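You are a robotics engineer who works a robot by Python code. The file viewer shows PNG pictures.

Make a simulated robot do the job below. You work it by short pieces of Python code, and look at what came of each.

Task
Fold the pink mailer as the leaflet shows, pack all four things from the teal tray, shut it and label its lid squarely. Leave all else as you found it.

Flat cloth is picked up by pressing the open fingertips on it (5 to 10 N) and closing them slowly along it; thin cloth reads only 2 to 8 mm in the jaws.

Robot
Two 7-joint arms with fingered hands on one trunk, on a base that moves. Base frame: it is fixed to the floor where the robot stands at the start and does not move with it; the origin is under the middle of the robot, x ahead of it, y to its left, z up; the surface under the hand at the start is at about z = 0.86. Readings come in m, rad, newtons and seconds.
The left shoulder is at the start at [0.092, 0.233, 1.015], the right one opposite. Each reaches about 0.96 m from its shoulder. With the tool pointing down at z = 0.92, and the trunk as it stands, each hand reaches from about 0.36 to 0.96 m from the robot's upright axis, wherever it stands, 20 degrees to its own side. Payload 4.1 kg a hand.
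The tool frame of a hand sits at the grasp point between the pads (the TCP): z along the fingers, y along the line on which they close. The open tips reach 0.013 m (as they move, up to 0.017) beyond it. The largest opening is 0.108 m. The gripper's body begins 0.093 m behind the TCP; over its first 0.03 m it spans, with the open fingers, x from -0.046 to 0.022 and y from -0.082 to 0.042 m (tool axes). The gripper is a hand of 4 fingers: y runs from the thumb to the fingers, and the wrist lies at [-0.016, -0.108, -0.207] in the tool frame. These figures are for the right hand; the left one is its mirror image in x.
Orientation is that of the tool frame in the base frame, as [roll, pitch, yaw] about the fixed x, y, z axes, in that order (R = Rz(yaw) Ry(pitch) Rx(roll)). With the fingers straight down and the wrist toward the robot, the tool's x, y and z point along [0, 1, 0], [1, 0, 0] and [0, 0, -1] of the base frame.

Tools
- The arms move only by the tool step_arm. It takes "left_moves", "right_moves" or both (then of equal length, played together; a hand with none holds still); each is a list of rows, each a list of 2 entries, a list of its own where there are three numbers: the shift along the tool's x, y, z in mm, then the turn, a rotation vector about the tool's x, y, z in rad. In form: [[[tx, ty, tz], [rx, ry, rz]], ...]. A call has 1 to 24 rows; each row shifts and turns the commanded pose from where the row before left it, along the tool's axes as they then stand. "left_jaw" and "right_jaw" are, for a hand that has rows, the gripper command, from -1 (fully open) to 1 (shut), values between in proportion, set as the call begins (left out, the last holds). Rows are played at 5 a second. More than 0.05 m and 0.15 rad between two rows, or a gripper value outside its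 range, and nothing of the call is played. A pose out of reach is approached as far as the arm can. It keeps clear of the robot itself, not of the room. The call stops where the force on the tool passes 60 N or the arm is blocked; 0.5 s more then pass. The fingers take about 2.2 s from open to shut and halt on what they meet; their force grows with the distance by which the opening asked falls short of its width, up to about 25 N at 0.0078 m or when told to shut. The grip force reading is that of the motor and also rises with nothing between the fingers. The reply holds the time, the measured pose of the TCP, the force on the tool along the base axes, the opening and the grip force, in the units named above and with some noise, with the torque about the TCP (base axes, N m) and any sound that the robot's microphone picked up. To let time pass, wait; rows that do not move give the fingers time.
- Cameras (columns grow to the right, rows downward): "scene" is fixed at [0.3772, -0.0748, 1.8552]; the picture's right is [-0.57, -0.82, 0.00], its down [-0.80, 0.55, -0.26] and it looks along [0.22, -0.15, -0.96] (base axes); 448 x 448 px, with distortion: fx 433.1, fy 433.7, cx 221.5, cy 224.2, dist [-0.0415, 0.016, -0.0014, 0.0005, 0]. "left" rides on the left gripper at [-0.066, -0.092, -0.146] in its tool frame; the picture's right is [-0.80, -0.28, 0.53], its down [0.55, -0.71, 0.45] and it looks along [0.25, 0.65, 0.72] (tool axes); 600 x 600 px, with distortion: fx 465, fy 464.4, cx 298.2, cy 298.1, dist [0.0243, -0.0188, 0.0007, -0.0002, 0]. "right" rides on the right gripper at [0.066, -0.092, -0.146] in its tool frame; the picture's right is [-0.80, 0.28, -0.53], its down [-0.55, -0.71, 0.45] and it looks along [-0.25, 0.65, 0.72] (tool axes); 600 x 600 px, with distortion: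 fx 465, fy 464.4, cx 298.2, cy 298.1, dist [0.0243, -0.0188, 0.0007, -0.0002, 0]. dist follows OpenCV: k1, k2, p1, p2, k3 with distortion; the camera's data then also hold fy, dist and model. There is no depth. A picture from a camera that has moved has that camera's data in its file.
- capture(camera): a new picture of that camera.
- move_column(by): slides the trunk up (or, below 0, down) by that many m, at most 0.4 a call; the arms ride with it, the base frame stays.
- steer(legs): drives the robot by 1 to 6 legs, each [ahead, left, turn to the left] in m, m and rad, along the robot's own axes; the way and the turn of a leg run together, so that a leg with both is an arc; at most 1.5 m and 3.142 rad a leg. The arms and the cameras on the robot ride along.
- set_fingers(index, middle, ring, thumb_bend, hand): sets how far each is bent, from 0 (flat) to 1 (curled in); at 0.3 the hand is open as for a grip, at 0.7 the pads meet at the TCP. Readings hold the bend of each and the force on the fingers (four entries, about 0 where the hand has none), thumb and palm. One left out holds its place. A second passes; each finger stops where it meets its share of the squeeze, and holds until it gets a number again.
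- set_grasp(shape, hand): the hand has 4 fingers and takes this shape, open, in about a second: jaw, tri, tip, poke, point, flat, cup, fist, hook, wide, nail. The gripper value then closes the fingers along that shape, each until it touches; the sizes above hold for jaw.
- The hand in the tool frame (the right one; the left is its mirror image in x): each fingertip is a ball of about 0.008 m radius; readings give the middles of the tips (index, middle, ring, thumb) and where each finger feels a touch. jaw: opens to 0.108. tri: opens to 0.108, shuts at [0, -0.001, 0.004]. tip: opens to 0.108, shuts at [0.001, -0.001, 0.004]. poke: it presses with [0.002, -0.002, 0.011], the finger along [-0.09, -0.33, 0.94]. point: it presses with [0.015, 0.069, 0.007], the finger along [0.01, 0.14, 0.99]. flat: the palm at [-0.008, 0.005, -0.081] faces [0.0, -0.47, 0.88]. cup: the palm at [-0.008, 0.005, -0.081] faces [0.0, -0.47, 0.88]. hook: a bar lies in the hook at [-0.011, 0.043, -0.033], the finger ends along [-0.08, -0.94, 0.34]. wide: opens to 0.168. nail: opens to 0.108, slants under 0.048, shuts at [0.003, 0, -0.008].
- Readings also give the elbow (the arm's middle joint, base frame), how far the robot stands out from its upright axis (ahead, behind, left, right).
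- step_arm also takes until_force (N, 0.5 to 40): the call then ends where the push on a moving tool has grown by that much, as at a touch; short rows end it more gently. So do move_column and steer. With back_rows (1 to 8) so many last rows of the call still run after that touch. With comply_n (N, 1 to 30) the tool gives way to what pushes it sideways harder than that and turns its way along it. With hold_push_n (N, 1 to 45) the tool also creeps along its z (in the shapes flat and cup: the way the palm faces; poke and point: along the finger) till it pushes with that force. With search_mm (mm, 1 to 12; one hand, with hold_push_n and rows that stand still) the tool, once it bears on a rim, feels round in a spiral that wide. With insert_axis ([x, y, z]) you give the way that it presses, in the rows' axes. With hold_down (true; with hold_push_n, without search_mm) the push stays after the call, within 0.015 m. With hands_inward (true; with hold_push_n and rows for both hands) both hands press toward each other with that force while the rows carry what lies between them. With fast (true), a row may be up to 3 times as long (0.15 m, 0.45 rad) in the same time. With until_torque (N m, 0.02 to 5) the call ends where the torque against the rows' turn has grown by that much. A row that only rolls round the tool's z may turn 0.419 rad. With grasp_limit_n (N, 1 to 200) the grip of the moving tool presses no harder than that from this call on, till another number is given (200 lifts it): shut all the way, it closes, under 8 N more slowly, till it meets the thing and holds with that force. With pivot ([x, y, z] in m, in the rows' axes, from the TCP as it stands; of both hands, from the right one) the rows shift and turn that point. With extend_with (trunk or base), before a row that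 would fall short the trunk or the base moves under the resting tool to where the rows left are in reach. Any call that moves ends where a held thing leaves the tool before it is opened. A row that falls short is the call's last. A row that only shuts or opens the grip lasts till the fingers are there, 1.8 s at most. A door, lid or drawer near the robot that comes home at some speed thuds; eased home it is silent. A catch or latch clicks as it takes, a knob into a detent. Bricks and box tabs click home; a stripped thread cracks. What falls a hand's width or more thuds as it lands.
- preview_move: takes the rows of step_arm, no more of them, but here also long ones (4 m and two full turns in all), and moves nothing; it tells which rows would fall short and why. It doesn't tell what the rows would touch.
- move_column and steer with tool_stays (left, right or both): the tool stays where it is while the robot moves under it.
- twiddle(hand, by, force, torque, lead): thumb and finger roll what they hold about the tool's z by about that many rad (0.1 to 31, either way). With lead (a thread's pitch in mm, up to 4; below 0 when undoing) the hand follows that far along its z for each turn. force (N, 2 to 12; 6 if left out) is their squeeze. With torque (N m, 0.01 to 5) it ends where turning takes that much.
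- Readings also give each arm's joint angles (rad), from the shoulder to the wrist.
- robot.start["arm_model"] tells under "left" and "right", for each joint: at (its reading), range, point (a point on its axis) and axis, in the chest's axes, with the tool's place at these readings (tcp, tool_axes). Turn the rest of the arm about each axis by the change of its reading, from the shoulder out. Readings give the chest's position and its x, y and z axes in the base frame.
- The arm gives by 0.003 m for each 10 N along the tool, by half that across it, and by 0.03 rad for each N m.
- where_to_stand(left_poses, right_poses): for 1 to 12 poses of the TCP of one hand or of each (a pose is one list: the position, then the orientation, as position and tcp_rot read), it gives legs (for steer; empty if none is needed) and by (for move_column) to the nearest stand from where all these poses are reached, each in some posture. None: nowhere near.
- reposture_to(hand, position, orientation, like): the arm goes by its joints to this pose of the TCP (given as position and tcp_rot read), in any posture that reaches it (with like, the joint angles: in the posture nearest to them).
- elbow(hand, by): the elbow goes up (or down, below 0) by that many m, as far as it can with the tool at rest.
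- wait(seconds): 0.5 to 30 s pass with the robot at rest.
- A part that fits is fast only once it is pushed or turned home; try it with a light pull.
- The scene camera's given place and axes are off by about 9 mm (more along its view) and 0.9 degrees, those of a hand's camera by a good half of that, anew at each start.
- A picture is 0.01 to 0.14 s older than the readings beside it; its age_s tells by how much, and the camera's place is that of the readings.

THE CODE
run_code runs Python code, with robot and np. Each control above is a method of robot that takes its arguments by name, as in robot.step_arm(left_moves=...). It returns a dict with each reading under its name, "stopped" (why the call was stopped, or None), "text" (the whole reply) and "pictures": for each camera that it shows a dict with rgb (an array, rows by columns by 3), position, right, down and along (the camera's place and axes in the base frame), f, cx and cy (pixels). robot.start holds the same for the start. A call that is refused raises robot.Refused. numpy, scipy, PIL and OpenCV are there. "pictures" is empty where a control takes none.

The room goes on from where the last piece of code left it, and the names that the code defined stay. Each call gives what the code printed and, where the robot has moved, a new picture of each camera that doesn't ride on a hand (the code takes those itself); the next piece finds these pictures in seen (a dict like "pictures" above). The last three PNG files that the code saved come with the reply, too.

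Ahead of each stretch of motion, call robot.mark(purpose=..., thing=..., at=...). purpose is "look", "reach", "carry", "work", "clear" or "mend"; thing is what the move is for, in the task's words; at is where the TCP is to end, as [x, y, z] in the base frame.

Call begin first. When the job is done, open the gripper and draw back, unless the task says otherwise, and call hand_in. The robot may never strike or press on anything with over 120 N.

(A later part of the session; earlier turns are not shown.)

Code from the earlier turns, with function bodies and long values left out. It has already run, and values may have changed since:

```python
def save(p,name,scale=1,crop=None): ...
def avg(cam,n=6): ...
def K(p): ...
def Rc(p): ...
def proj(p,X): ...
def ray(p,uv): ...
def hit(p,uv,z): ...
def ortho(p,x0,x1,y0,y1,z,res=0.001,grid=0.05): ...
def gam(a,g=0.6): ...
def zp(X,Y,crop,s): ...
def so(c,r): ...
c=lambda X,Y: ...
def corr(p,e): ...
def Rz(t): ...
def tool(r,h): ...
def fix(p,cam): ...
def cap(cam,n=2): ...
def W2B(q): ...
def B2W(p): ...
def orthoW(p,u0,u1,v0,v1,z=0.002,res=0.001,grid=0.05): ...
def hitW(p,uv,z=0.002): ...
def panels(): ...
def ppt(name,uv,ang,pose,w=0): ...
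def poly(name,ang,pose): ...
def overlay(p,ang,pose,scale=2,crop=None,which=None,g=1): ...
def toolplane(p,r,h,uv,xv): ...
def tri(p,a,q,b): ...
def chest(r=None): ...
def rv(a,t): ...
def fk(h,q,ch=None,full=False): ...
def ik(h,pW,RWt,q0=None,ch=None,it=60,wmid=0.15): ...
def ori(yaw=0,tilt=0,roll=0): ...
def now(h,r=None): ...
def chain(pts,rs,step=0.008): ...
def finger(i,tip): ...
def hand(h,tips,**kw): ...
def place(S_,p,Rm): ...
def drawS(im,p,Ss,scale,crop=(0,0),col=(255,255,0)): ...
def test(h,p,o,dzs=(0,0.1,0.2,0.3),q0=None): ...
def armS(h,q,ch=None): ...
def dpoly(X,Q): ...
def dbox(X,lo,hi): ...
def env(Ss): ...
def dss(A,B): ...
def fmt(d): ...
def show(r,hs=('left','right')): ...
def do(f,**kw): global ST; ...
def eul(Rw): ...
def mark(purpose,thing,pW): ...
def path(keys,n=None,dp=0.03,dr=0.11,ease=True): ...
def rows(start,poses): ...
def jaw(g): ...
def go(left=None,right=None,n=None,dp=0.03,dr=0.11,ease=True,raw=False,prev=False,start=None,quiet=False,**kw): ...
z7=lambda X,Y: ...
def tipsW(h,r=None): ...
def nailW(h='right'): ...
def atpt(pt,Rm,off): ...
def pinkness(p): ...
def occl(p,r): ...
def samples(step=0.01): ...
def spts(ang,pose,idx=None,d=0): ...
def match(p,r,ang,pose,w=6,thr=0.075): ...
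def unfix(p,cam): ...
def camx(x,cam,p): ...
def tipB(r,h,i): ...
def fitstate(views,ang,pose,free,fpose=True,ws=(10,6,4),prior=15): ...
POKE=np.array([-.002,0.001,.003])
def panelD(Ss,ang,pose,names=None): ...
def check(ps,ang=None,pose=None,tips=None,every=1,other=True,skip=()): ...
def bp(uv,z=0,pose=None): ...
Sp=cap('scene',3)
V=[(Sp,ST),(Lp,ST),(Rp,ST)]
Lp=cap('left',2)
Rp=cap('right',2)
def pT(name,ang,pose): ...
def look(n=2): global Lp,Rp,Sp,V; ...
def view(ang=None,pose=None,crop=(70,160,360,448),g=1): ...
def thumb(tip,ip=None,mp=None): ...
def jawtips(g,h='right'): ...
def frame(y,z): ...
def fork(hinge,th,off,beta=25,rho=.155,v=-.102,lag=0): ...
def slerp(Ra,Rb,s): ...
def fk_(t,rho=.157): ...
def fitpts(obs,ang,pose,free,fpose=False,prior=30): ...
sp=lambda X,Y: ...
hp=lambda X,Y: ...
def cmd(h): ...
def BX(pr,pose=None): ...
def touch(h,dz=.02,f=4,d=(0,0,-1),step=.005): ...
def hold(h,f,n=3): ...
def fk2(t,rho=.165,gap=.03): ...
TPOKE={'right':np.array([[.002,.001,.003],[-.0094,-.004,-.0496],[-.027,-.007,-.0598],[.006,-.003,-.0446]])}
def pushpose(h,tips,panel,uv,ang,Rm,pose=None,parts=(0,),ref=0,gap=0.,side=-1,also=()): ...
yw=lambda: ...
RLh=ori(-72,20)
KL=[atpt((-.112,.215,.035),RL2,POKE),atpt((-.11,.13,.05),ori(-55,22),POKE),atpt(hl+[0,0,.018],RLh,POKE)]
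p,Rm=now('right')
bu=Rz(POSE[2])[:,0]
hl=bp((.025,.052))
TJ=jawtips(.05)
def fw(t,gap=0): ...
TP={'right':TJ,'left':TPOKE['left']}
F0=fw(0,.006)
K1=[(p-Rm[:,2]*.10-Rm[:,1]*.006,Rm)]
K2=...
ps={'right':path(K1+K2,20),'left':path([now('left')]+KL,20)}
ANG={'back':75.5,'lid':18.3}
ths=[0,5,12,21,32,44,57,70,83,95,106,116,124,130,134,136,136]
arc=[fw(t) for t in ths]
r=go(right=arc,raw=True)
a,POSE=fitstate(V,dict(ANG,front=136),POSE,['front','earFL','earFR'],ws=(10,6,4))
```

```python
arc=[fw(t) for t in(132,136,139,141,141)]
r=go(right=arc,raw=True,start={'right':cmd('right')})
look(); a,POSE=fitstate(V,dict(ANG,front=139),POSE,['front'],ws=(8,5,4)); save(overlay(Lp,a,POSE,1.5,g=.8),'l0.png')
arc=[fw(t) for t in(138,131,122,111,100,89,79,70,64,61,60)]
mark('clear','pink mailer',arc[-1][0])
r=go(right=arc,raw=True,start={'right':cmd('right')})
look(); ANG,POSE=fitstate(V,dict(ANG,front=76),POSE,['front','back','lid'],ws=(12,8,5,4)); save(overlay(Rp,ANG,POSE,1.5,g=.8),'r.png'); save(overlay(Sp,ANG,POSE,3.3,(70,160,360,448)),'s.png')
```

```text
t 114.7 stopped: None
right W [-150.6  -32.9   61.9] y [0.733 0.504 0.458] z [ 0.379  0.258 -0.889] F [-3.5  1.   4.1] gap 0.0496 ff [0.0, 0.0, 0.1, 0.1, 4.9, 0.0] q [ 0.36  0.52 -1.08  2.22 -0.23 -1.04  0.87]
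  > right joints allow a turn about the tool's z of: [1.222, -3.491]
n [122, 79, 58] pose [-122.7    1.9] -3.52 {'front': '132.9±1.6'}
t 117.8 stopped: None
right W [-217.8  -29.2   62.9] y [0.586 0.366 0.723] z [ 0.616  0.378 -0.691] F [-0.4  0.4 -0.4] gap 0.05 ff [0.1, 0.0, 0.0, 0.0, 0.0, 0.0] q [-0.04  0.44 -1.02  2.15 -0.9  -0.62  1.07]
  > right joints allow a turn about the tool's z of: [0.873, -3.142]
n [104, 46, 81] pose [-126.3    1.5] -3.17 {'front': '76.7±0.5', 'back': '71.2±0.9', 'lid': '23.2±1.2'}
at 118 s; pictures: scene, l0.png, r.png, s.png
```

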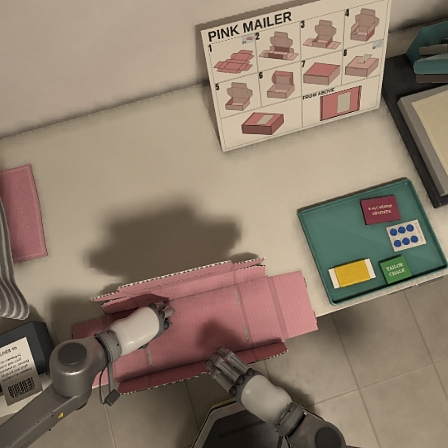

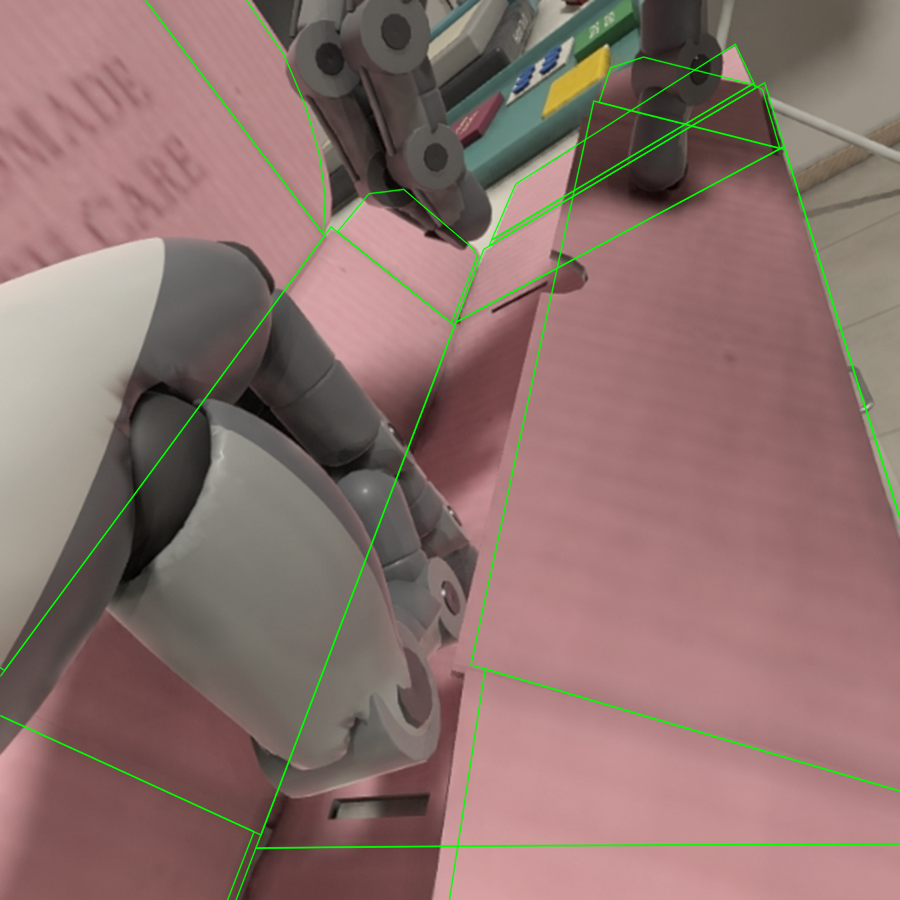

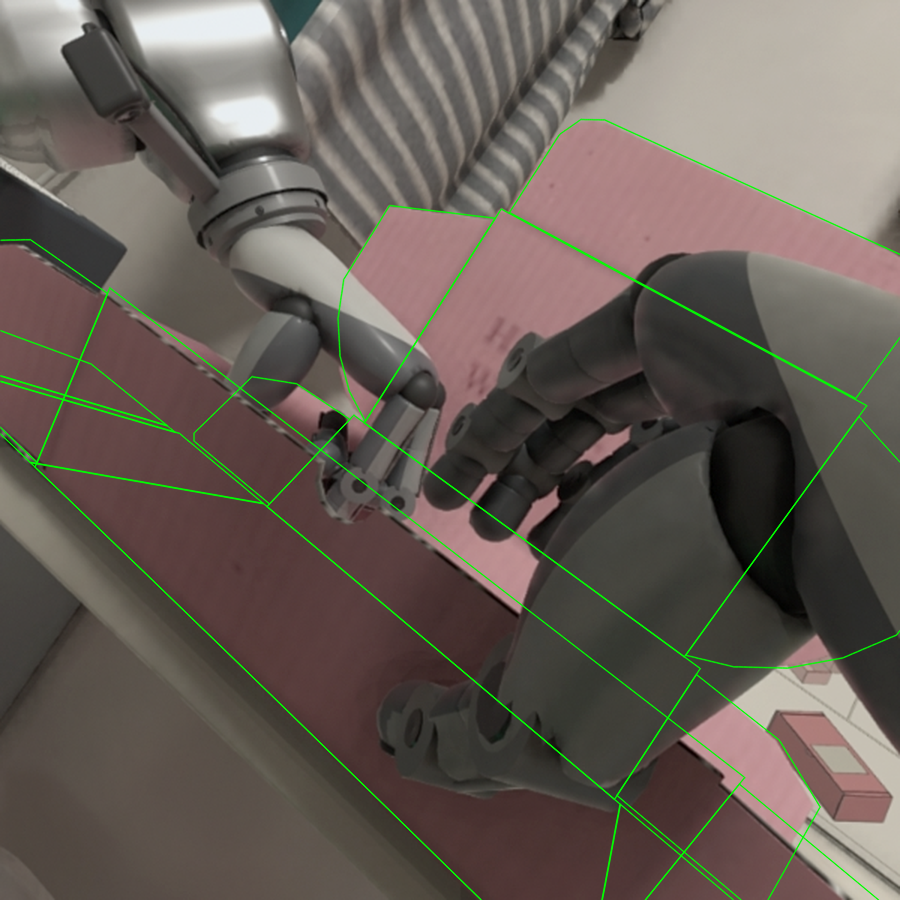

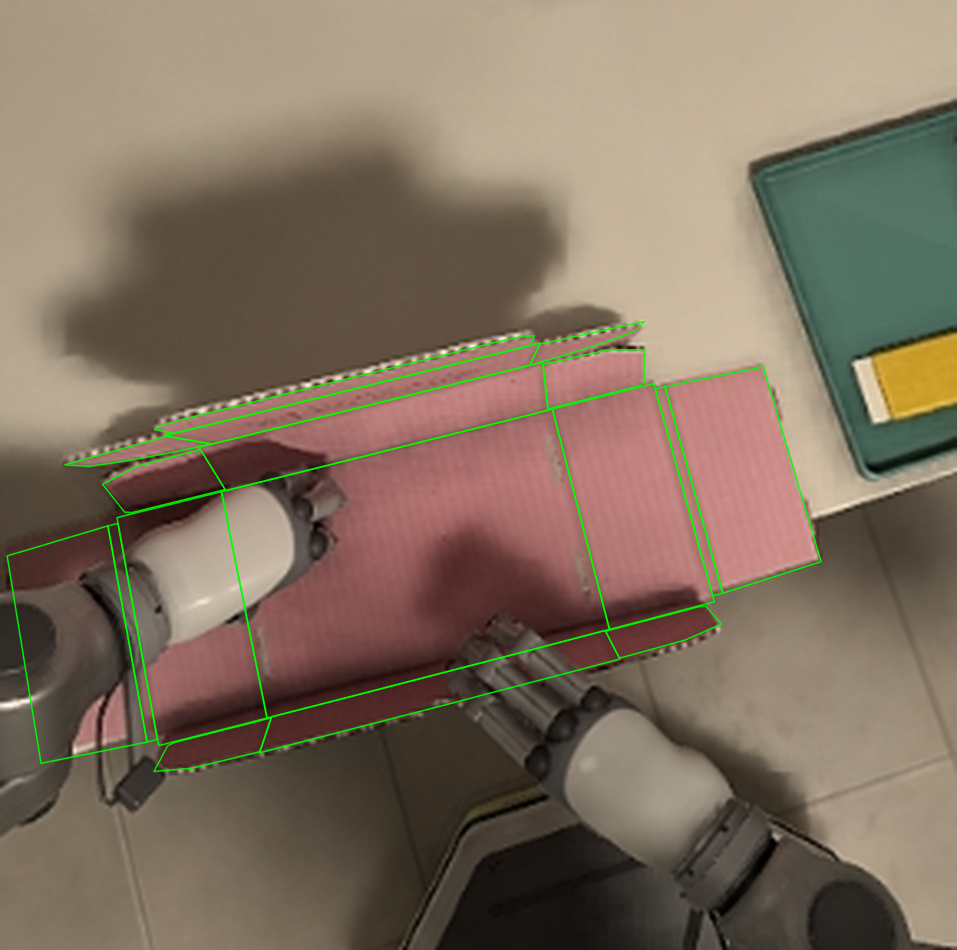

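```python
ANG,POSE=fitstate(V[:1],{'back':75.3,'lid':18.4,'front':73},[-.1218,.0018,np.radians(-3.5)],['front'],ws=(3,2))
TJ=jawtips(.07)
def fe(t,gap=0): return pushpose('right',TJ,'earFR',(-.104,-.168),dict(ANG,earFR=t),ori(28+t*.4,48-t*.1),gap=gap,parts=(3,),ref=3)
ths=[0,15,30,45,60,75,90,105,120,135]
check({'right':[fe(t) for t in ths]},[dict(ANG,earFR=t) for t in ths],POSE,tips={'right':TJ})
A2=dict(ANG,earFR=72); TC=jawtips(0.002)
def be(t,gap=0): return pushpose('right',TC,'earBR',(.112,-.170+.002*t/135),dict(A2,earBR=t),ori(np.interp(t,[0,60,135],[88,80,28]),np.interp(t,[0,50,135],[52,48,18])),gap=gap,parts=(0,1,2,3),ref=0)
check({'right':[be(t) for t in ths]},[dict(A2,earBR=t) for t in ths],POSE,tips={'right':TC})
```

```text
n [74] pose [-123.    2.] -3.64 {'front': '73.8±0.4'}
0  | L [-92  55  13] cloth 44 table 2 [idx:base 0] | R [-205 -144   60] e0 m0.34 table 46 [thb:earFR 2] | LR 168
1  | L [-92  55  13] cloth 44 table 2 [idx:base 0] | R [-193 -143   63] e0 m0.34 table 37 [thb:earFR 2] | LR 160
2  | L [-92  55  13] cloth 44 table 2 [idx:base 0] | R [-181 -138   67] e0 m0.36 table 31 [thb:earFR 2] | LR 150
3  | L [-92  55  13] cloth 44 table 2 [idx:base 0] | R [-170 -130   69] e0 m0.39 table 30 [thb:earFR 2] | LR 137
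4  | L [-92  55  13] cloth 44 table 2 [idx:base 0] | R [-161 -118   72] e0 m0.42 table 33 [thb:earFR 1] | LR 122
5  | L [-92  55  13] cloth 44 table 2 [idx:base 0] | R [-155 -105   73] e0 m0.46 table 35 [thb:earFR 2] | LR 108
6  | L [-92  55  13] cloth 44 table 2 [idx:base 0] | R [-153  -90   73] e0 m0.50 table 36 [thb:earFR 2] | LR 93
7  | L [-92  55  13] cloth 44 table 2 [idx:base 0] | R [-154  -74   73] e0 m0.55 table 36 [thb:earFR 2] | LR 78
8  | L [-92  55  13] cloth 44 table 2 [idx:base 0] | R [-159  -58   71] e0 m0.59 table 35 [thb:earFR 2] | LR 65
9  | L [-92  55  13] cloth 44 table 2 [idx:base 0] | R [-168  -44   68] e0 m0.62 table 34 [thb:earFR 2] | LR 52
0  | L [-92  55  13] cloth 44 table 2 [idx:base 0] | R [ -24 -183   28] e0 m0.76 table -40 tray -56 [idx:earBR 2] | LR 197
1  | L [-92  55  13] cloth 44 table 2 [idx:base 0] | R [ -40 -185   32] e0 m0.87 table -32 tray -52 [idx:earBR 2] | LR 195
2  | L [-92  55  13] cloth 44 table 2 [idx:base 0] | R [ -55 -182   36] e0 m0.98 table -24 tray -44 [idx:earBR 2] | LR 190
3  | L [-92  55  13] cloth 44 table 2 [idx:base 0] | R [ -69 -174   40] e0 m1.09 table -16 tray -36 [idx:earBR 2] [mid:earBR 13] | LR 181
4  | L [-92  55  13] cloth 44 table 2 [idx:base 0] | R [ -80 -164   44] e0 m1.06 table 2 tray -18 [idx:earBR 2] [mid:earBR 9] [rng:dustR 10] | LR 169
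5  | L [-92  55  13] cloth 44 table 2 [idx:base 0] | R [ -90 -154   47] e0 m0.85 table 24 tray 4 [idx:earBR 2] [mid:earBR 8] [rng:dustR 10] | LR 158
6  | L [-92  55  13] cloth 44 table 2 [idx:base 0] | R [ -96 -141   49] e0 m0.68 table 33 tray 34 [idx:earBR 2] [mid:earBR 7] [rng:dustR 15] | LR 143
7  | L [-92  55  13] cloth 44 table 2 [idx:base 0] | R [ -99 -127   50] e0 m0.53 table 35 [idx:earBR 2] [mid:earBR 5] | LR 127
8  | L [-92  55  13] cloth 44 table 2 [idx:base 0] | R [ -99 -113   51] e0 m0.41 table 37 [idx:earBR 2] [mid:earBR 3] [rng:earBR 13] | LR 112
9  | L [-92  55  13] cloth 44 table 2 [idx:base 0] | R [ -96 -100   50] e0 m0.36 table 37 [idx:earBR 2] [mid:earBR 2] [rng:earBR 10] | LR 99
at 118 s; pictures: none, as the robot has not moved
```

```python
TJ=jawtips(.05)
def fe(t,gap=0): return pushpose('right',TJ,'earFR',(-.104,-.168),dict(ANG,earFR=t),ori(28+t*.08,np.interp(t,[0,135],[35,12]),np.interp(t,[0,135],[18,38])),gap=gap,parts=(3,),ref=3)
check({'right':[fe(t) for t in ths]},[dict(ANG,earFR=t) for t in ths],POSE,tips={'right':TJ})
def be(t,gap=0): return pushpose('right',TC,'earBR',(.113,-.170-.003*min(1,t/90)),dict(A2,earBR=t),ori(np.interp(t,[0,135],[12,8]),np.interp(t,[0,135],[0,8]),np.interp(t,[0,50,135],[48,48,36])),gap=gap,parts=(0,1,2,3),ref=0)
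check({'right':[be(t) for t in ths]},[dict(A2,earBR=t) for t in ths],POSE,tips={'right':TC})
```

```text
0  | L [-92  55  13] cloth 44 table 2 [idx:base 0] | R [-203 -151   47] e0 m0.24 table 46 [thb:earFR 2] | LR 176
1  | L [-92  55  13] cloth 44 table 2 [idx:base 0] | R [-188 -152   50] e0 m0.25 table 37 [thb:earFR 2] | LR 171
2  | L [-92  55  13] cloth 44 table 2 [idx:base 0] | R [-174 -150   53] e0 m0.26 table 31 [thb:earFR 2] | LR 162
3  | L [-92  55  13] cloth 44 table 2 [idx:base 0] | R [-161 -143   55] e0 m0.28 table 30 [thb:earFR 2] | LR 152
4  | L [-92  55  13] cloth 44 table 2 [idx:base 0] | R [-149 -133   57] e0 m0.30 table 33 [thb:earFR 1] | LR 138
5  | L [-92  55  13] cloth 44 table 2 [idx:base 0] | R [-141 -121   57] e0 m0.33 table 35 [thb:earFR 2] | LR 123
6  | L [-92  55  13] cloth 44 table 2 [idx:base 0] | R [-135 -106   57] e0 m0.36 table 36 [thb:earFR 2] | LR 107
7  | L [-92  55  13] cloth 44 table 2 [idx:base 0] | R [-134  -91   56] e0 m0.38 table 36 [thb:earFR 2] | LR 91
8  | L [-92  55  13] cloth 44 table 2 [idx:base 0] | R [-136  -76   54] e0 m0.40 table 35 [thb:earFR 2] | LR 76
9  | L [-92  55  13] cloth 44 table 2 [idx:base 0] | R [-141  -61   51] e0 m0.42 table 31 [thb:earFR 2] | LR 63
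0  | L [-92  55  13] cloth 44 table 2 [idx:base 0] | R [ -30 -185   27] e0 m0.68 table -2 tray 41 [thb:earBR 2] | LR 200
1  | L [-92  55  13] cloth 44 table 2 [idx:base 0] | R [ -51 -188   32] e0 m0.60 table 4 tray 44 [idx:earBR 12] [thb:earBR 2] | LR 198
2  | L [-92  55  13] cloth 44 table 2 [idx:base 0] | R [ -70 -184   37] e0 m0.54 table 9 tray 50 [idx:earBR 8] [rng:innerR 8] [thb:earBR 2] | LR 192
3  | L [-92  55  13] cloth 44 table 2 [idx:base 0] | R [ -87 -174   42] e0 m0.47 table 13 [idx:earBR 3] [rng:sideR 11] [thb:earBR 2] | LR 181
4  | L [-92  55  13] cloth 44 table 2 [idx:base 0] | R [ -99 -162   45] e0 m0.42 table 17 [idx:earBR 2] [thb:earBR 4] | LR 170
5  | L [-92  55  13] cloth 44 table 2 [idx:base 0] | R [-106 -148   48] e0 m0.38 table 20 [idx:earBR 2] [thb:earBR 8] | LR 157
6  | L [-92  55  13] cloth 44 table 2 [idx:base 0] | R [-110 -133   49] e0 m0.36 table 23 [idx:earBR 2] [thb:earBR 11] | LR 143
7  | L [-92  55  13] cloth 44 table 2 [idx:base 0] | R [-110 -118   49] e0 m0.35 table 24 [idx:earBR 2] [mid:earBR 14] [thb:earBR 15] | LR 128
8  | L [-92  55  13] cloth 44 table 2 [idx:base 0] | R [-106 -103   49] e0 m0.36 table 24 [idx:earBR 2] [mid:earBR 8] | LR 112
9  | L [-92  55  13] cloth 44 table 2 [idx:base 0] | R [-100  -92   48] e0 m0.37 table 24 [idx:earBR 2] [mid:earBR 4] [rng:earBR 15] | LR 100
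at 118 s; pictures: none, as the robot has not moved
```

```python
ths=[0,6,15,27,40,54,68,82,96,109,120,128,133,135,135]
F0=fe(0,.009); p,Rm=now('right')
app=path([(p,Rm),((p+F0[0])/2+[-.002,0,.008],slerp(Rm,F0[1],.5)),F0],8)
check({'right':app},ANG,POSE,every=2)
mark('reach','pink mailer',F0[0]); r=go(right=app,raw=True,quiet=True)
arc=[fe(t) for t in ths]; mark('work','pink mailer',arc[-1][0]); r=go(right=arc,raw=True)
look(); a,ps_=fitstate(V,dict(ANG,earFR=130),POSE,['front','earFR'],fpose=False,ws=(10,6,4)); view(a,g=.8)
```

```text
0  | L [-92  55  13] cloth 44 table 2 [idx:base 0] | R [-218  -40   63] e0 m0.34  [thb:front 12] | LR 102
2  | L [-92  55  13] cloth 44 table 2 [idx:base 0] | R [-217  -72   62] e0 m0.28  [thb:front 12] | LR 122
4  | L [-92  55  13] cloth 44 table 2 [idx:base 0] | R [-215 -110   59] e0 m0.23  [thb:earFR 11] | LR 149
6  | L [-92  55  13] cloth 44 table 2 [idx:base 0] | R [-212 -141   49] e0 m0.23  [thb:earFR 11] | LR 172
7  | L [-92  55  13] cloth 44 table 2 [idx:base 0] | R [-211 -151   45] e0 m0.24 table 46 [thb:earFR 11] | LR 180
t 123.8 stopped: None
right W [-140.8  -59.3   50.7] y [0.841 0.515 0.165] z [-0.216  0.599 -0.771] F [ 0.9 -0.1  0.9] gap 0.05 ff [0.0, 0.0, 0.1, 0.1, 0.7, 0.0] q [ 0.74  0.93 -1.31  2.1   0.52 -0.38  1.29]
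  > right joints allow a turn about the tool's z of: [2.269, -6.283]
n [119, 18, 39] pose [-123.    2.] -3.64 {'front': '69.4±0.2', 'earFR': '126.5±3.2'}
at 124 s; pictures: scene, l.png, r.png, s.png
```

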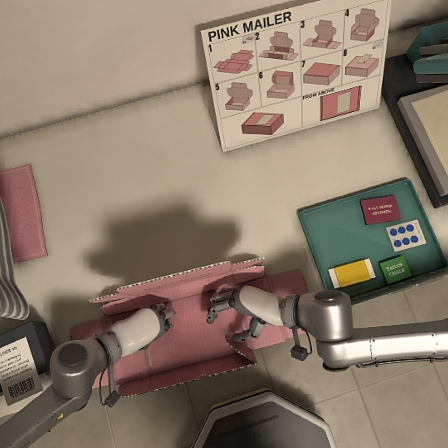

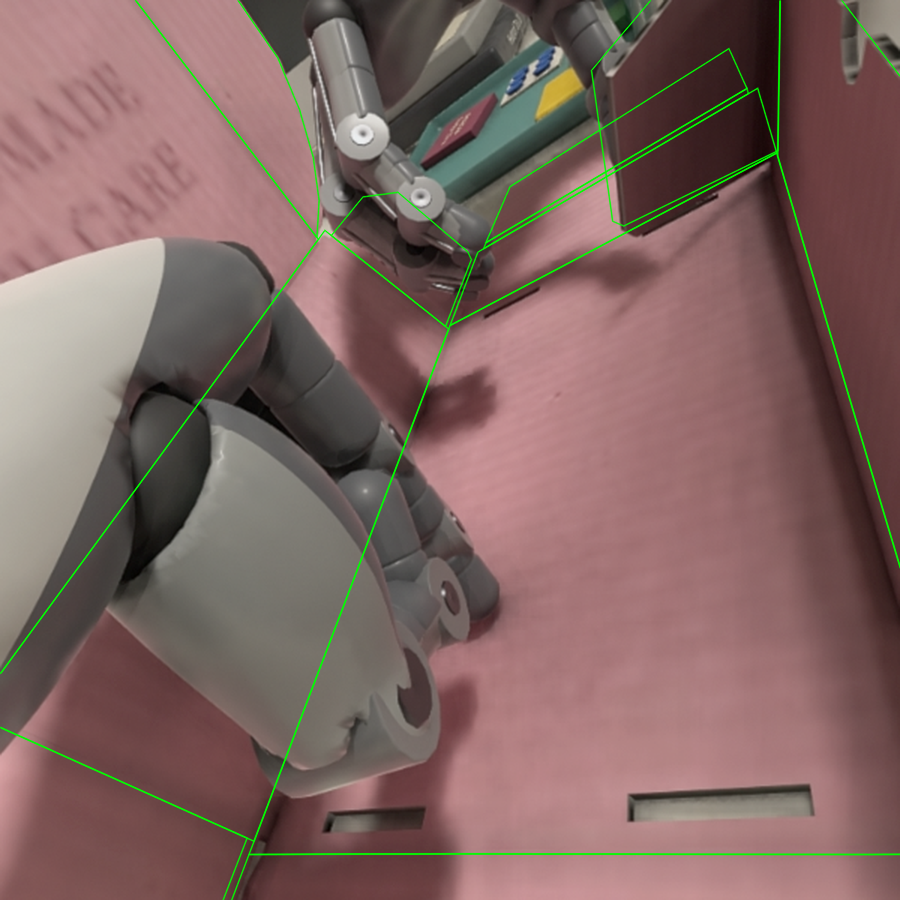

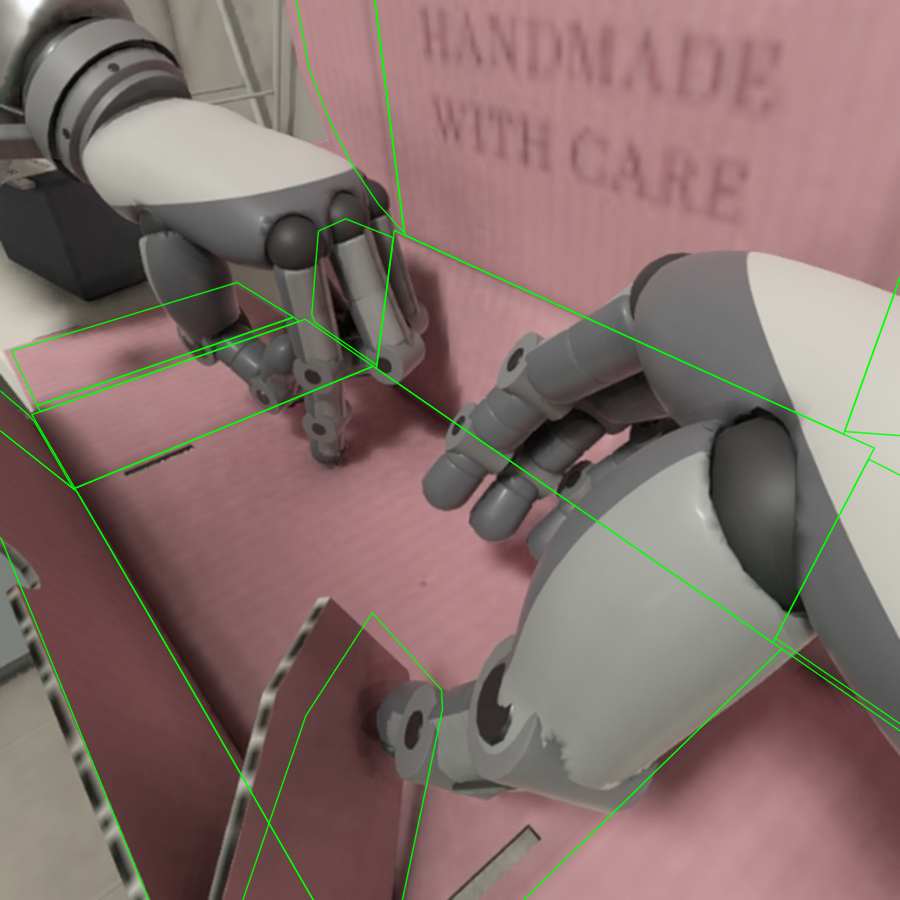

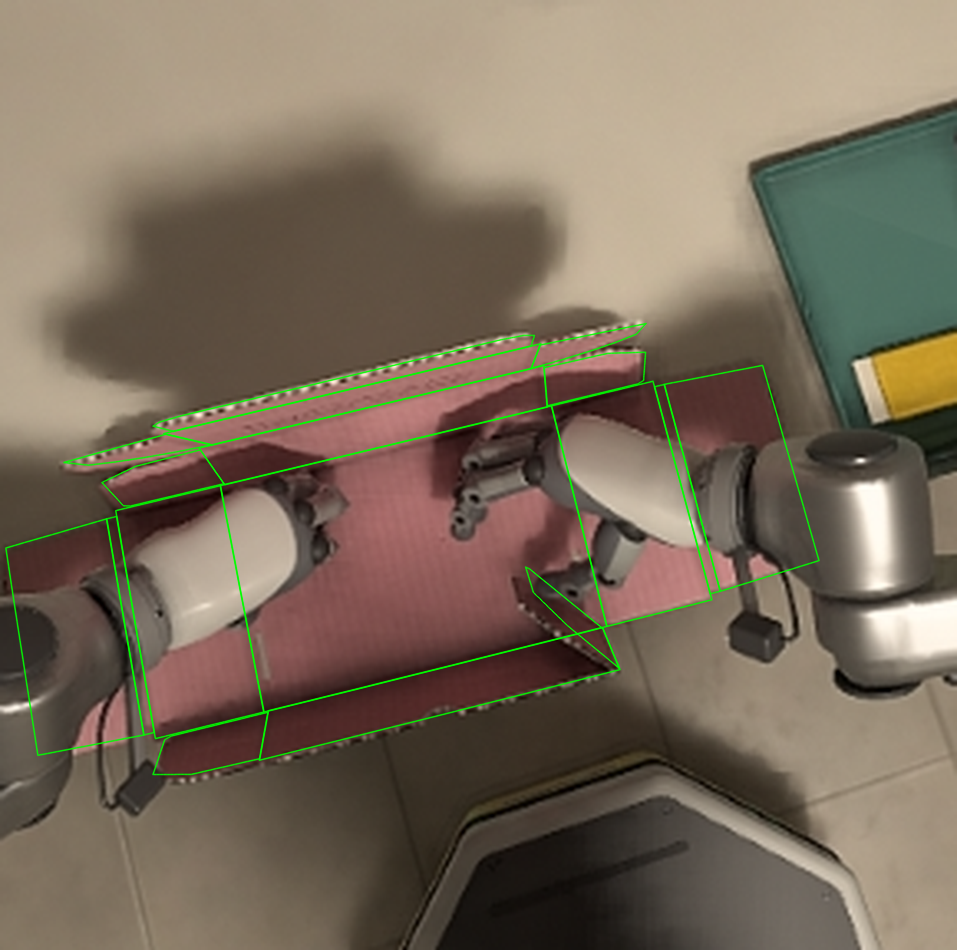

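```python
a,_=fitpts([(Rp,'earFR',(-.1297,-.183),hp(320,600)),(Rp,'earFR',(-.1428,-.157),hp(266,695)),(Lp,'earFR',(-.1297,-.183),hp(611,72)),(Lp,'earFR',(-.0815,-.183),hp(622,226)),(Sp,'front',(-.1465,-.114),sp(620,671))],dict(ANG,earFR=133),POSE,['front','earFR'])
ANG['front']=a['front']
arc=[fe(t) for t in(139,143,145,145,141,133,122,110,98,86,76,68,62)]
check({'right':arc[2:3]},dict(ANG,earFR=145),POSE)
r=go(right=arc[:4],raw=True); mark('clear','pink mailer',arc[-1][0]); r=go(right=arc[4:],raw=True)
look(); a,ps_=fitstate(V,dict(ANG,earFR=78),POSE,['front','earFR'],fpose=False,ws=(12,8,4)); view(a,g=.8)
```

```text
res [ 0.9  3.   0.7  4.6  1.1 -0.4  2.5  0.2 -0.1 -0.4] pose [-123.    2.] -3.64 {'front': np.float64(68.8), 'earFR': np.float64(135.6)}
0  | L [-95  56  13] cloth 47 table 3 [idx:base 1] | R [-150  -53   52] e0 m0.41 table 31 [thb:earFR 3] | LR 60
t 125.3 stopped: None
right W [-149.5  -57.    51.7] y [0.836 0.523 0.167] z [-0.22   0.598 -0.771] F [ 0.7 -0.6  1.1] gap 0.05 ff [0.0, 0.0, 0.0, 0.1, 0.8, 0.0] q [ 0.73  0.92 -1.3   2.12  0.51 -0.4   1.29]
  > right joints allow a turn about the tool's z of: [2.269, -6.283]
t 128.3 stopped: None
right W [-152.6 -128.4   60.6] y [0.868 0.341 0.361] z [ 0.111  0.575 -0.811] F [-0.5 -0.1  0.9] gap 0.05 ff [0.0, 0.1, 0.0, 0.0, 0.1, 0.0] q [ 0.33  0.95 -1.    2.24  0.04 -0.53  1.34]
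  > right joints allow a turn about the tool's z of: [1.92, -5.411]
n [106, 38, 43] pose [-123.    2.] -3.64 {'front': '62.6±0.2', 'earFR': '79.9±0.9'}
at 128 s; pictures: scene, l.png, r.png, s.png
```

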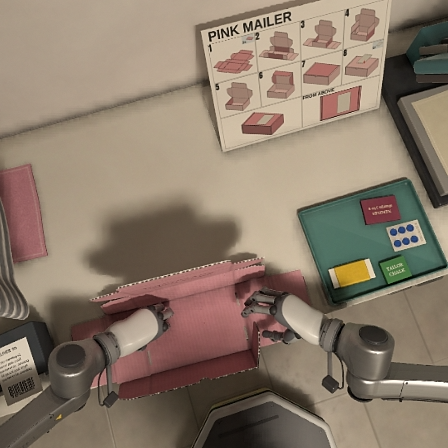

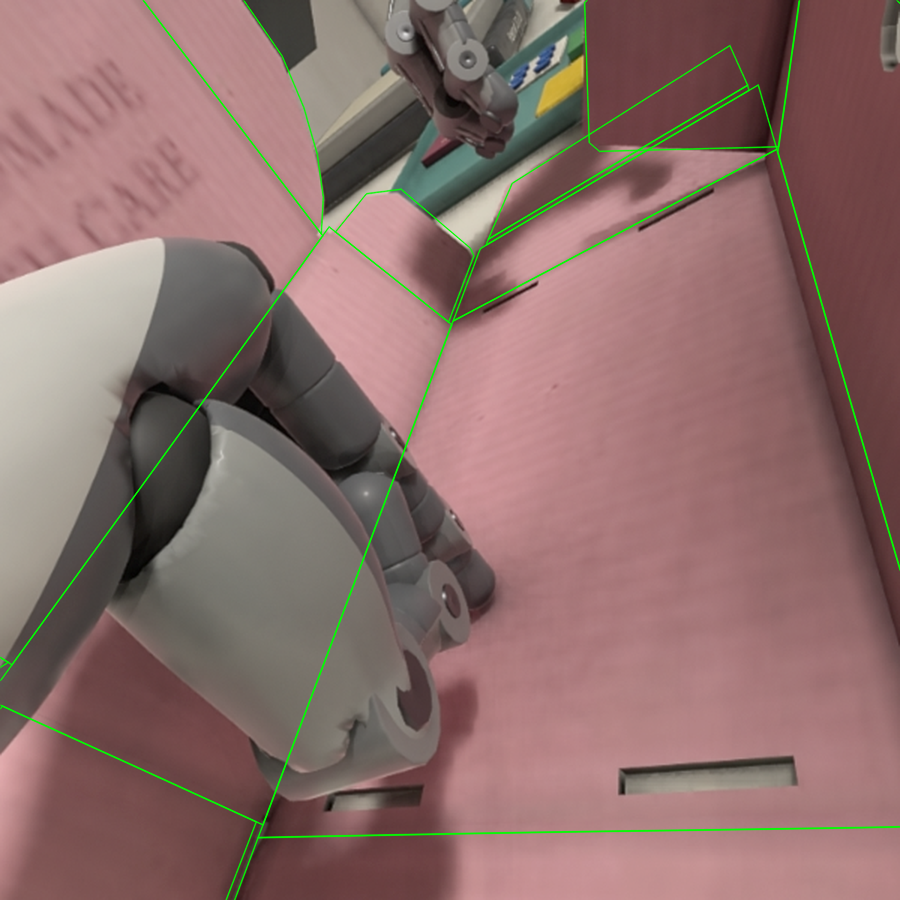

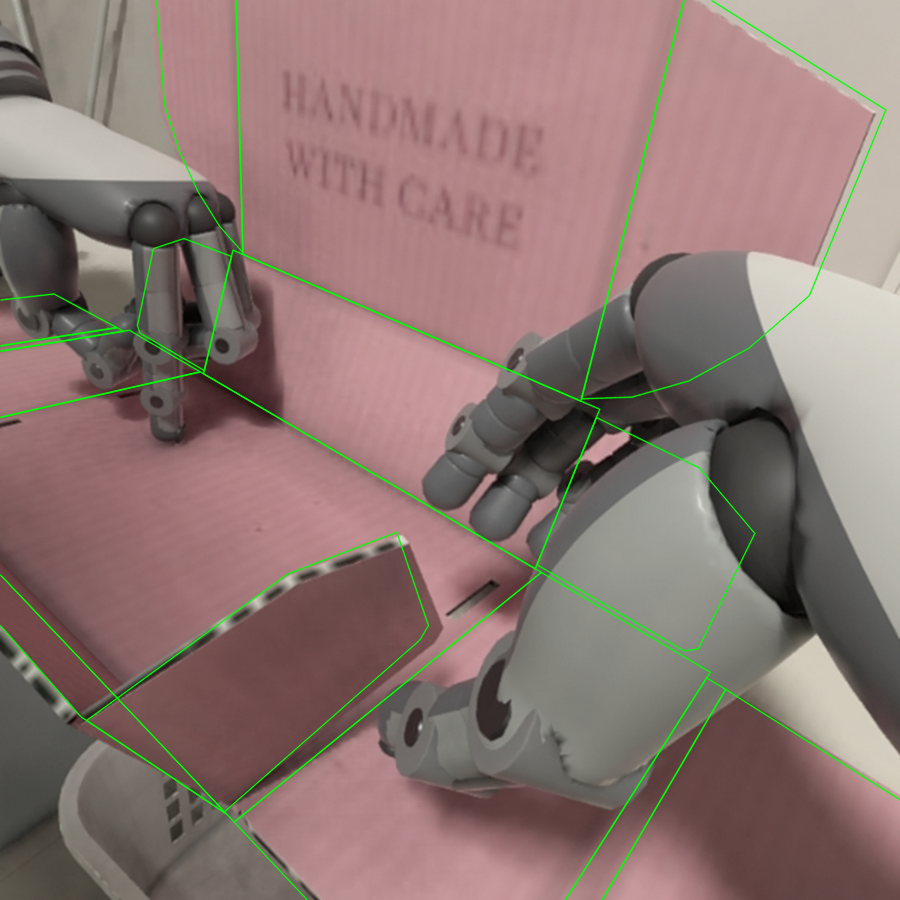

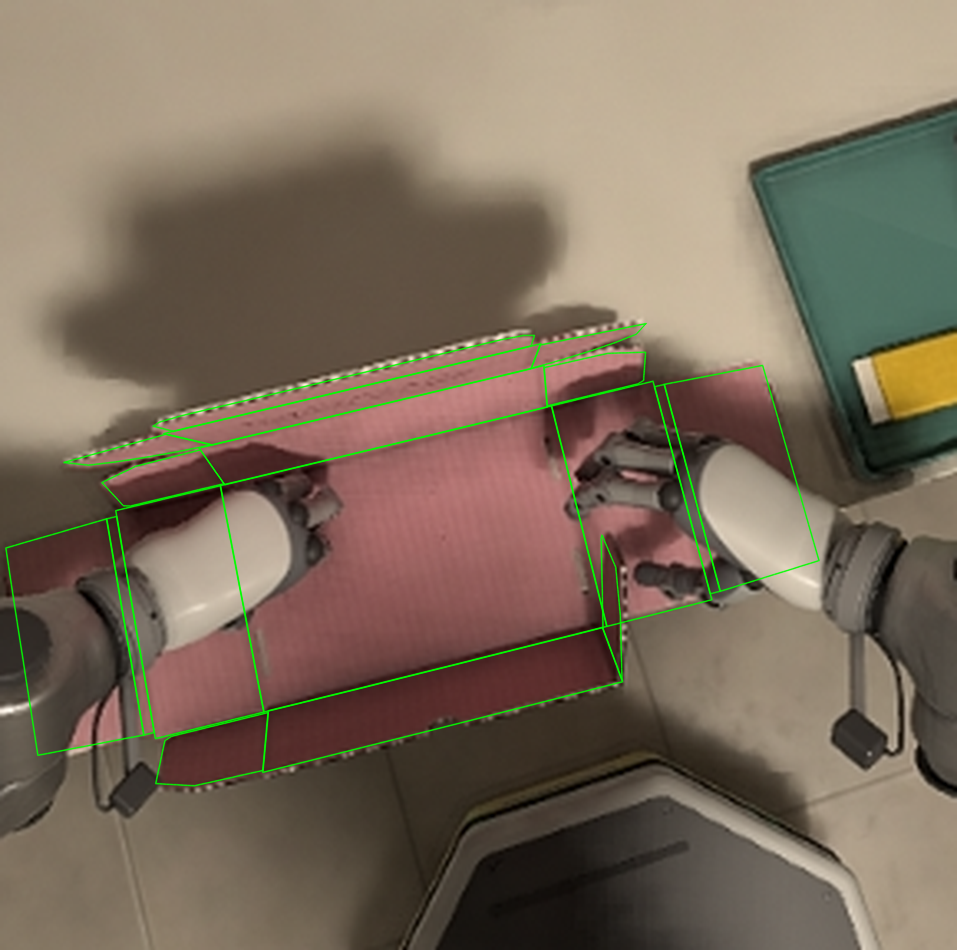

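```python
ANG=dict(ANG,front=62.6,earFR=79.5); A2=dict(ANG)
def be(t,gap=0,dv=0):
    A=dict(A2,earBR=t,back=75.3-6*np.clip((t-90)/50,0,1))
    return pushpose('right',TC,'earBR',(np.interp(t,[0,60,140],[.116,.108,.104]),np.interp(t,[0,60,100],[-.167,-.172,-.18])+dv),A,ori(np.interp(t,[0,140],[12,6]),np.interp(t,[0,140],[0,8]),np.interp(t,[0,50,140],[46,46,36])),gap=gap,parts=(0,1,2,3),ref=3)
ths=[0,15,30,45,60,75,90,105,120,135,145]
check({'right':[be(t) for t in ths]},[dict(A2,earBR=t,back=75.3-6*np.clip((t-90)/50,0,1)) for t in ths],POSE,tips={'right':TC})
F0=be(0,.007); p,Rm=now('right'); bv=Rz(POSE[2])[:,1]; bu=Rz(POSE[2])[:,0]
K=[(p+[.015,-.05,.012],slerp(Rm,F0[1],.35)),(F0[0]-bv*.05-bu*.035+[0,0,.012],slerp(Rm,F0[1],.9)),(F0[0]-bv*.042+bu*.002+[0,0,.005],F0[1]),F0]
app=path([(p,Rm)]+K,15)
for i in range(0,15,1): check({'right':[app[i]]},ANG,POSE,tips={'right':jawtips(max(.002,.05-.009*i))})
```

```text
0  | L [-96  60  12] cloth 46 table 1 [idx:base -1] | R [ -17 -172   37] e0 m0.70 table 8 [thb:earBR 2] | LR 195
1  | L [-96  60  12] cloth 46 table 1 [idx:base -1] | R [ -38 -175   40] e0 m0.63 table 12 [thb:earBR 2] | LR 192
2  | L [-96  60  12] cloth 46 table 1 [idx:base -1] | R [ -57 -171   43] e0 m0.56 table 15 [idx:earBR 11] [thb:earBR 2] | LR 185
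3  | L [-96  60  12] cloth 46 table 1 [idx:base -1] | R [ -71 -164   45] e0 m0.51 table 17 [idx:earBR 5] [thb:earBR 2] | LR 176
4  | L [-96  60  12] cloth 46 table 1 [idx:base -1] | R [ -83 -154   46] e0 m0.46 table 19 [idx:earBR 2] [thb:earBR 3] | LR 167
5  | L [-96  60  12] cloth 46 table 1 [idx:base -1] | R [ -92 -146   48] e0 m0.42 table 22 [idx:earBR 2] [thb:earBR 7] | LR 158
6  | L [-96  60  12] cloth 46 table 1 [idx:base -1] | R [-101 -134   50] e0 m0.38 table 24 [idx:earBR 2] [thb:earBR 11] | LR 147
7  | L [-96  60  12] cloth 46 table 1 [idx:base -1] | R [-104 -119   53] e0 m0.36 table 27 [idx:earBR 2] [mid:earBR 14] [thb:earBR 14] | LR 132
8  | L [-96  60  12] cloth 46 table 1 [idx:base -1] | R [-101 -103   54] e0 m0.36 table 30 [idx:earBR 2] [mid:earBR 9] | LR 116
9  | L [-96  60  12] cloth 46 table 1 [idx:base -1] | R [-96 -88  54] e0 m0.38 table 30 [idx:earBR 2] [mid:earBR 4] [rng:earBR 14] | LR 101
10  | L [-96  60  12] cloth 46 table 1 [idx:base -1] | R [-92 -79  53] e0 m0.39 table 30 [idx:earBR 3] [mid:earBR 2] [rng:earBR 9] | LR 91
0  | L [-96  60  12] cloth 46 table 1 [idx:base -1] | R [-151 -139   64] e0 m0.28 table 41 | LR 149
0  | L [-96  60  12] cloth 46 table 1 [idx:base -1] | R [-149 -152   68] e0 m0.28 table 48 | LR 164
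0  | L [-96  60  12] cloth 46 table 1 [idx:base -1] | R [-144 -166   71] e0 m0.28  | LR 178
0  | L [-96  60  12] cloth 46 table 1 [idx:base -1] | R [-138 -178   73] e0 m0.30  | LR 191
0  | L [-96  60  12] cloth 46 table 1 [idx:base -1] | R [-129 -188   71] e0 m0.32 table 50 | LR 201
0  | L [-96  60  12] cloth 46 table 1 [idx:base -1] | R [-114 -199   67] e0 m0.37 table 43 | LR 211
0  | L [-96  60  12] cloth 46 table 1 [idx:base -1] | R [ -96 -209   61] e0 m0.44 table 36 | LR 220
0  | L [-96  60  12] cloth 46 table 1 [idx:base -1] | R [ -76 -216   54] e0 m0.51 table 28 | LR 227
0  | L [-96  60  12] cloth 46 table 1 [idx:base -1] | R [ -56 -220   49] e0 m0.58 table 22 tray 46 | LR 233
0  | L [-96  60  12] cloth 46 table 1 [idx:base -1] | R [ -36 -220   45] e0 m0.65 table 17 tray 41 | LR 236
0  | L [-96  60  12] cloth 46 table 1 [idx:base -1] | R [ -16 -217   41] e0 m0.72 table 13 tray 39 | LR 238
0  | L [-96  60  12] cloth 46 table 1 [idx:base -1] | R [ -11 -212   39] e0 m0.73 table 11 tray 39 | LR 235
0  | L [-96  60  12] cloth 46 table 1 [idx:base -1] | R [ -10 -201   37] e0 m0.73 table 9 tray 45 | LR 224
0  | L [-96  60  12] cloth 46 table 1 [idx:base -1] | R [ -10 -186   36] e0 m0.73 table 8 | LR 211
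0  | L [-96  60  12] cloth 46 table 1 [idx:base -1] | R [ -10 -173   35] e0 m0.73 table 7 [thb:earBR 9] | LR 198
at 128 s; pictures: none, as the robot has not moved
```

```python
import inspect
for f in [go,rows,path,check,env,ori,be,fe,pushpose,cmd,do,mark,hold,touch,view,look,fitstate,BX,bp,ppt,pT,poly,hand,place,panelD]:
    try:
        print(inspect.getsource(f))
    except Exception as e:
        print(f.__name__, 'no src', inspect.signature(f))
print(ANG,POSE)
look(); view(ANG,POSE)
```

```text
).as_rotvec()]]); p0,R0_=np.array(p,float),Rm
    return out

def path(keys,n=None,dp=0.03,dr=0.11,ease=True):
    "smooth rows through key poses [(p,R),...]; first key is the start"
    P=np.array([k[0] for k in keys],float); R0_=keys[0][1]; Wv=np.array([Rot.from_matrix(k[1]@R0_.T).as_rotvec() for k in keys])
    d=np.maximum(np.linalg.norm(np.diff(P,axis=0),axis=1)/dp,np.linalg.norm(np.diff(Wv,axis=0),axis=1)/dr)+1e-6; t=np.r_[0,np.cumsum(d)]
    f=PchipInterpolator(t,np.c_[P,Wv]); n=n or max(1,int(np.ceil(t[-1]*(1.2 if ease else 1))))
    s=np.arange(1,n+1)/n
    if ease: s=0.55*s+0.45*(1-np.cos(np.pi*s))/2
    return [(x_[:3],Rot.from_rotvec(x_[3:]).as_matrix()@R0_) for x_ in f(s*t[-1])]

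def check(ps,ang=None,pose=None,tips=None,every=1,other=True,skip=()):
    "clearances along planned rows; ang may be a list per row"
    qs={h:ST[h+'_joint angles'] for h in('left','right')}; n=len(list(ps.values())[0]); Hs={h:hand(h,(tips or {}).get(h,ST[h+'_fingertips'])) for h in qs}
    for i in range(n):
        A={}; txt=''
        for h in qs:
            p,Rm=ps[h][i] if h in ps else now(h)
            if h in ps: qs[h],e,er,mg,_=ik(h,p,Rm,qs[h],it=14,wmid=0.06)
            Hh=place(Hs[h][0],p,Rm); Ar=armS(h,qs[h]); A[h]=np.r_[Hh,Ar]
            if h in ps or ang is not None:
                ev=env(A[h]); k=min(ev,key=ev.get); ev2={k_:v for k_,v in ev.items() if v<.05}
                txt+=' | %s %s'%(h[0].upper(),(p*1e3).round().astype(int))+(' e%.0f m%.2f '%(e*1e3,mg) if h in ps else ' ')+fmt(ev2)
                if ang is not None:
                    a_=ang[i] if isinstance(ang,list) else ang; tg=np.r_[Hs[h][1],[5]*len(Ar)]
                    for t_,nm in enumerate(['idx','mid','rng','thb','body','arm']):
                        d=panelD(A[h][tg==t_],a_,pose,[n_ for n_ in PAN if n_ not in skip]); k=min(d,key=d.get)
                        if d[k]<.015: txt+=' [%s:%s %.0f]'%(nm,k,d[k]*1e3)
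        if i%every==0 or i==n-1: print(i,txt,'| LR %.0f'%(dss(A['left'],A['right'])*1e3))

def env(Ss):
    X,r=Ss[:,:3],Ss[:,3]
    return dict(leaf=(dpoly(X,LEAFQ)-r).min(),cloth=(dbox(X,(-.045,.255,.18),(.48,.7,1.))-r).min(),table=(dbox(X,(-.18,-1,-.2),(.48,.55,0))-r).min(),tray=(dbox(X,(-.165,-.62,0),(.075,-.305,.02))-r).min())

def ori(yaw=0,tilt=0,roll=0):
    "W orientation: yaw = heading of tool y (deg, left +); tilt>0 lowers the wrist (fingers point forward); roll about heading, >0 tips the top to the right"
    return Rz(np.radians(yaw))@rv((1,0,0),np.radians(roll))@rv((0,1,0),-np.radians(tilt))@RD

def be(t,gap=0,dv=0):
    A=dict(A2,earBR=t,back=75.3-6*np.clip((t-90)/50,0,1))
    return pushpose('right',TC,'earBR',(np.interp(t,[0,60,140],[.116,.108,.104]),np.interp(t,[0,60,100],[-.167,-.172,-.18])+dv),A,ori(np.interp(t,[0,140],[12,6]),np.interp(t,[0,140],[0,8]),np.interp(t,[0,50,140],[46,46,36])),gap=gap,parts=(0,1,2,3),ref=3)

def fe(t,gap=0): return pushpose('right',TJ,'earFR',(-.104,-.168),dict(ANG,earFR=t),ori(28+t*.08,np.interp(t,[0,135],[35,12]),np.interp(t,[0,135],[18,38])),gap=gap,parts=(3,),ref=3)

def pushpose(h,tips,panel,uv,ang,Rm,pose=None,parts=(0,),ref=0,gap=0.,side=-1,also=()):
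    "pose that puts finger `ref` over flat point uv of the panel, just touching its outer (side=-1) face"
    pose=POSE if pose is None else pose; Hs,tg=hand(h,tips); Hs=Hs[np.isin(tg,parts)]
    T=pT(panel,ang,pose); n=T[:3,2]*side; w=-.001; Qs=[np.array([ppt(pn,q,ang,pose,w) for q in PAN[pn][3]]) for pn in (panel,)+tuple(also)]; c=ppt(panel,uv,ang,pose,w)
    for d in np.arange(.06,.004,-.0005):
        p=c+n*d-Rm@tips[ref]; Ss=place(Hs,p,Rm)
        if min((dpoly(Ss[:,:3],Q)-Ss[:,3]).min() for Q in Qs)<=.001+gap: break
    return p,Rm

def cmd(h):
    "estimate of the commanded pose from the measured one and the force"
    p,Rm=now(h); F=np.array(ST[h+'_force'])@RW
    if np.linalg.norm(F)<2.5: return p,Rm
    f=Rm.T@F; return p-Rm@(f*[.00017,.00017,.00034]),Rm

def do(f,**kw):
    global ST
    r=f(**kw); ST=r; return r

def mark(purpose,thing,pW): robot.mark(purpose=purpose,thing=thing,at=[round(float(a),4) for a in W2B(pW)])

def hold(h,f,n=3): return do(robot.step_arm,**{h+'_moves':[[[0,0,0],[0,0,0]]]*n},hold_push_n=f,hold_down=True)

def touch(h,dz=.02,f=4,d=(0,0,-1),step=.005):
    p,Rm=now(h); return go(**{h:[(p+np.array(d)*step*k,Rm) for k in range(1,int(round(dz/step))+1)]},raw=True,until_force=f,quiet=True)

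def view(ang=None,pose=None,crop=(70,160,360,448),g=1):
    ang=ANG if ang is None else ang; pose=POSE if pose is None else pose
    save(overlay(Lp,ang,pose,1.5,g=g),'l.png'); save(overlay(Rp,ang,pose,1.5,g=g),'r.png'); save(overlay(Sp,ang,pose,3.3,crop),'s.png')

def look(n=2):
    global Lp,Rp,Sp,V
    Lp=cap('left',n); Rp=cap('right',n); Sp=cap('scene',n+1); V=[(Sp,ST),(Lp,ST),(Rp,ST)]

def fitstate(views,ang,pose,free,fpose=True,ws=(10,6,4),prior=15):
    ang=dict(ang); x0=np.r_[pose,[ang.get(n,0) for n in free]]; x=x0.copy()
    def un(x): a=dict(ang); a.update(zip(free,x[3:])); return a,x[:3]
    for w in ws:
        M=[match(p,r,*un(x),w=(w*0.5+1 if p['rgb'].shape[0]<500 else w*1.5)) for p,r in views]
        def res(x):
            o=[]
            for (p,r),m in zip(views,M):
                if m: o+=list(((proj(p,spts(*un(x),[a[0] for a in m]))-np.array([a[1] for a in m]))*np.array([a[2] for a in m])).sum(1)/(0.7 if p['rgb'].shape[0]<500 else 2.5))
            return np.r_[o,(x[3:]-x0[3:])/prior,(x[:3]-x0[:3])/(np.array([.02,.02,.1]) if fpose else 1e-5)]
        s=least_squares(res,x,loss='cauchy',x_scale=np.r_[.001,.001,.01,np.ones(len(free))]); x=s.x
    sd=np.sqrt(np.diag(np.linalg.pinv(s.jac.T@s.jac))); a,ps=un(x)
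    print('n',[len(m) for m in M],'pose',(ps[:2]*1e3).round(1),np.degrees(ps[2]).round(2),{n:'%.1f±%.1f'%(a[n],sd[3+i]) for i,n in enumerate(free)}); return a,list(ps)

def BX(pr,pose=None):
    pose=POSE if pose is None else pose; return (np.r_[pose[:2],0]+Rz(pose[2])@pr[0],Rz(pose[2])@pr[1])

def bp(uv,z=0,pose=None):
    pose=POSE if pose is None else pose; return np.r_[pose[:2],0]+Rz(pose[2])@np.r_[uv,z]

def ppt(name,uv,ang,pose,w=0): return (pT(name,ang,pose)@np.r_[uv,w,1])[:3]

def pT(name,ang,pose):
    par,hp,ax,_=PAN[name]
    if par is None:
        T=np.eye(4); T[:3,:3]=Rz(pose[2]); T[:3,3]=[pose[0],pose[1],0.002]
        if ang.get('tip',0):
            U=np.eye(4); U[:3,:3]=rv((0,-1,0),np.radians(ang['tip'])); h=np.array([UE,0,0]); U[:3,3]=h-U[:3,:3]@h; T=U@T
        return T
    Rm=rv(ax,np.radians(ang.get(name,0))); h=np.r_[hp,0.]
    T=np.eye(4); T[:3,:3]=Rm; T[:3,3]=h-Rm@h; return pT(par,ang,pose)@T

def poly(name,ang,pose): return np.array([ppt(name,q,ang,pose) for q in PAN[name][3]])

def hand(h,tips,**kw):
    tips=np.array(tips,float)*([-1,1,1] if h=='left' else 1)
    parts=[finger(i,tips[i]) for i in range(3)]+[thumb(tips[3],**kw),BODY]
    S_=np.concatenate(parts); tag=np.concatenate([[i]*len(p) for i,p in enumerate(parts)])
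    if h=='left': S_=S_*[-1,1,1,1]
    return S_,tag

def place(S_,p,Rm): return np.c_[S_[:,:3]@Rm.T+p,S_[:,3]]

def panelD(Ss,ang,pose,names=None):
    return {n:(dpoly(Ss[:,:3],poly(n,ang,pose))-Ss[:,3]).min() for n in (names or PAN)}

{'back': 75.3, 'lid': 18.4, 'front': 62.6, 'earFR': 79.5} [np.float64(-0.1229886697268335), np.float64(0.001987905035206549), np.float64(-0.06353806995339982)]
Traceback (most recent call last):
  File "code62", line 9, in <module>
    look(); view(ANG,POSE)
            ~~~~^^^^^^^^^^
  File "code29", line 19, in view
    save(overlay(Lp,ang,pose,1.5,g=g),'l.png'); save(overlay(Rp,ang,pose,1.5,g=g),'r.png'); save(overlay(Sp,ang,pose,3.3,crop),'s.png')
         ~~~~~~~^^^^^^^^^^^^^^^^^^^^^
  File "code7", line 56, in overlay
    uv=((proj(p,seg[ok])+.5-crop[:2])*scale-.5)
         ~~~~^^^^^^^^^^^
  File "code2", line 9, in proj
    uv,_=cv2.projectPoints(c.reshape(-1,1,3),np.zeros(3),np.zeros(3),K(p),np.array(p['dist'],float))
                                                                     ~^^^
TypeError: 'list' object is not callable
at 128 s; pictures: none, as the robot has not moved
```

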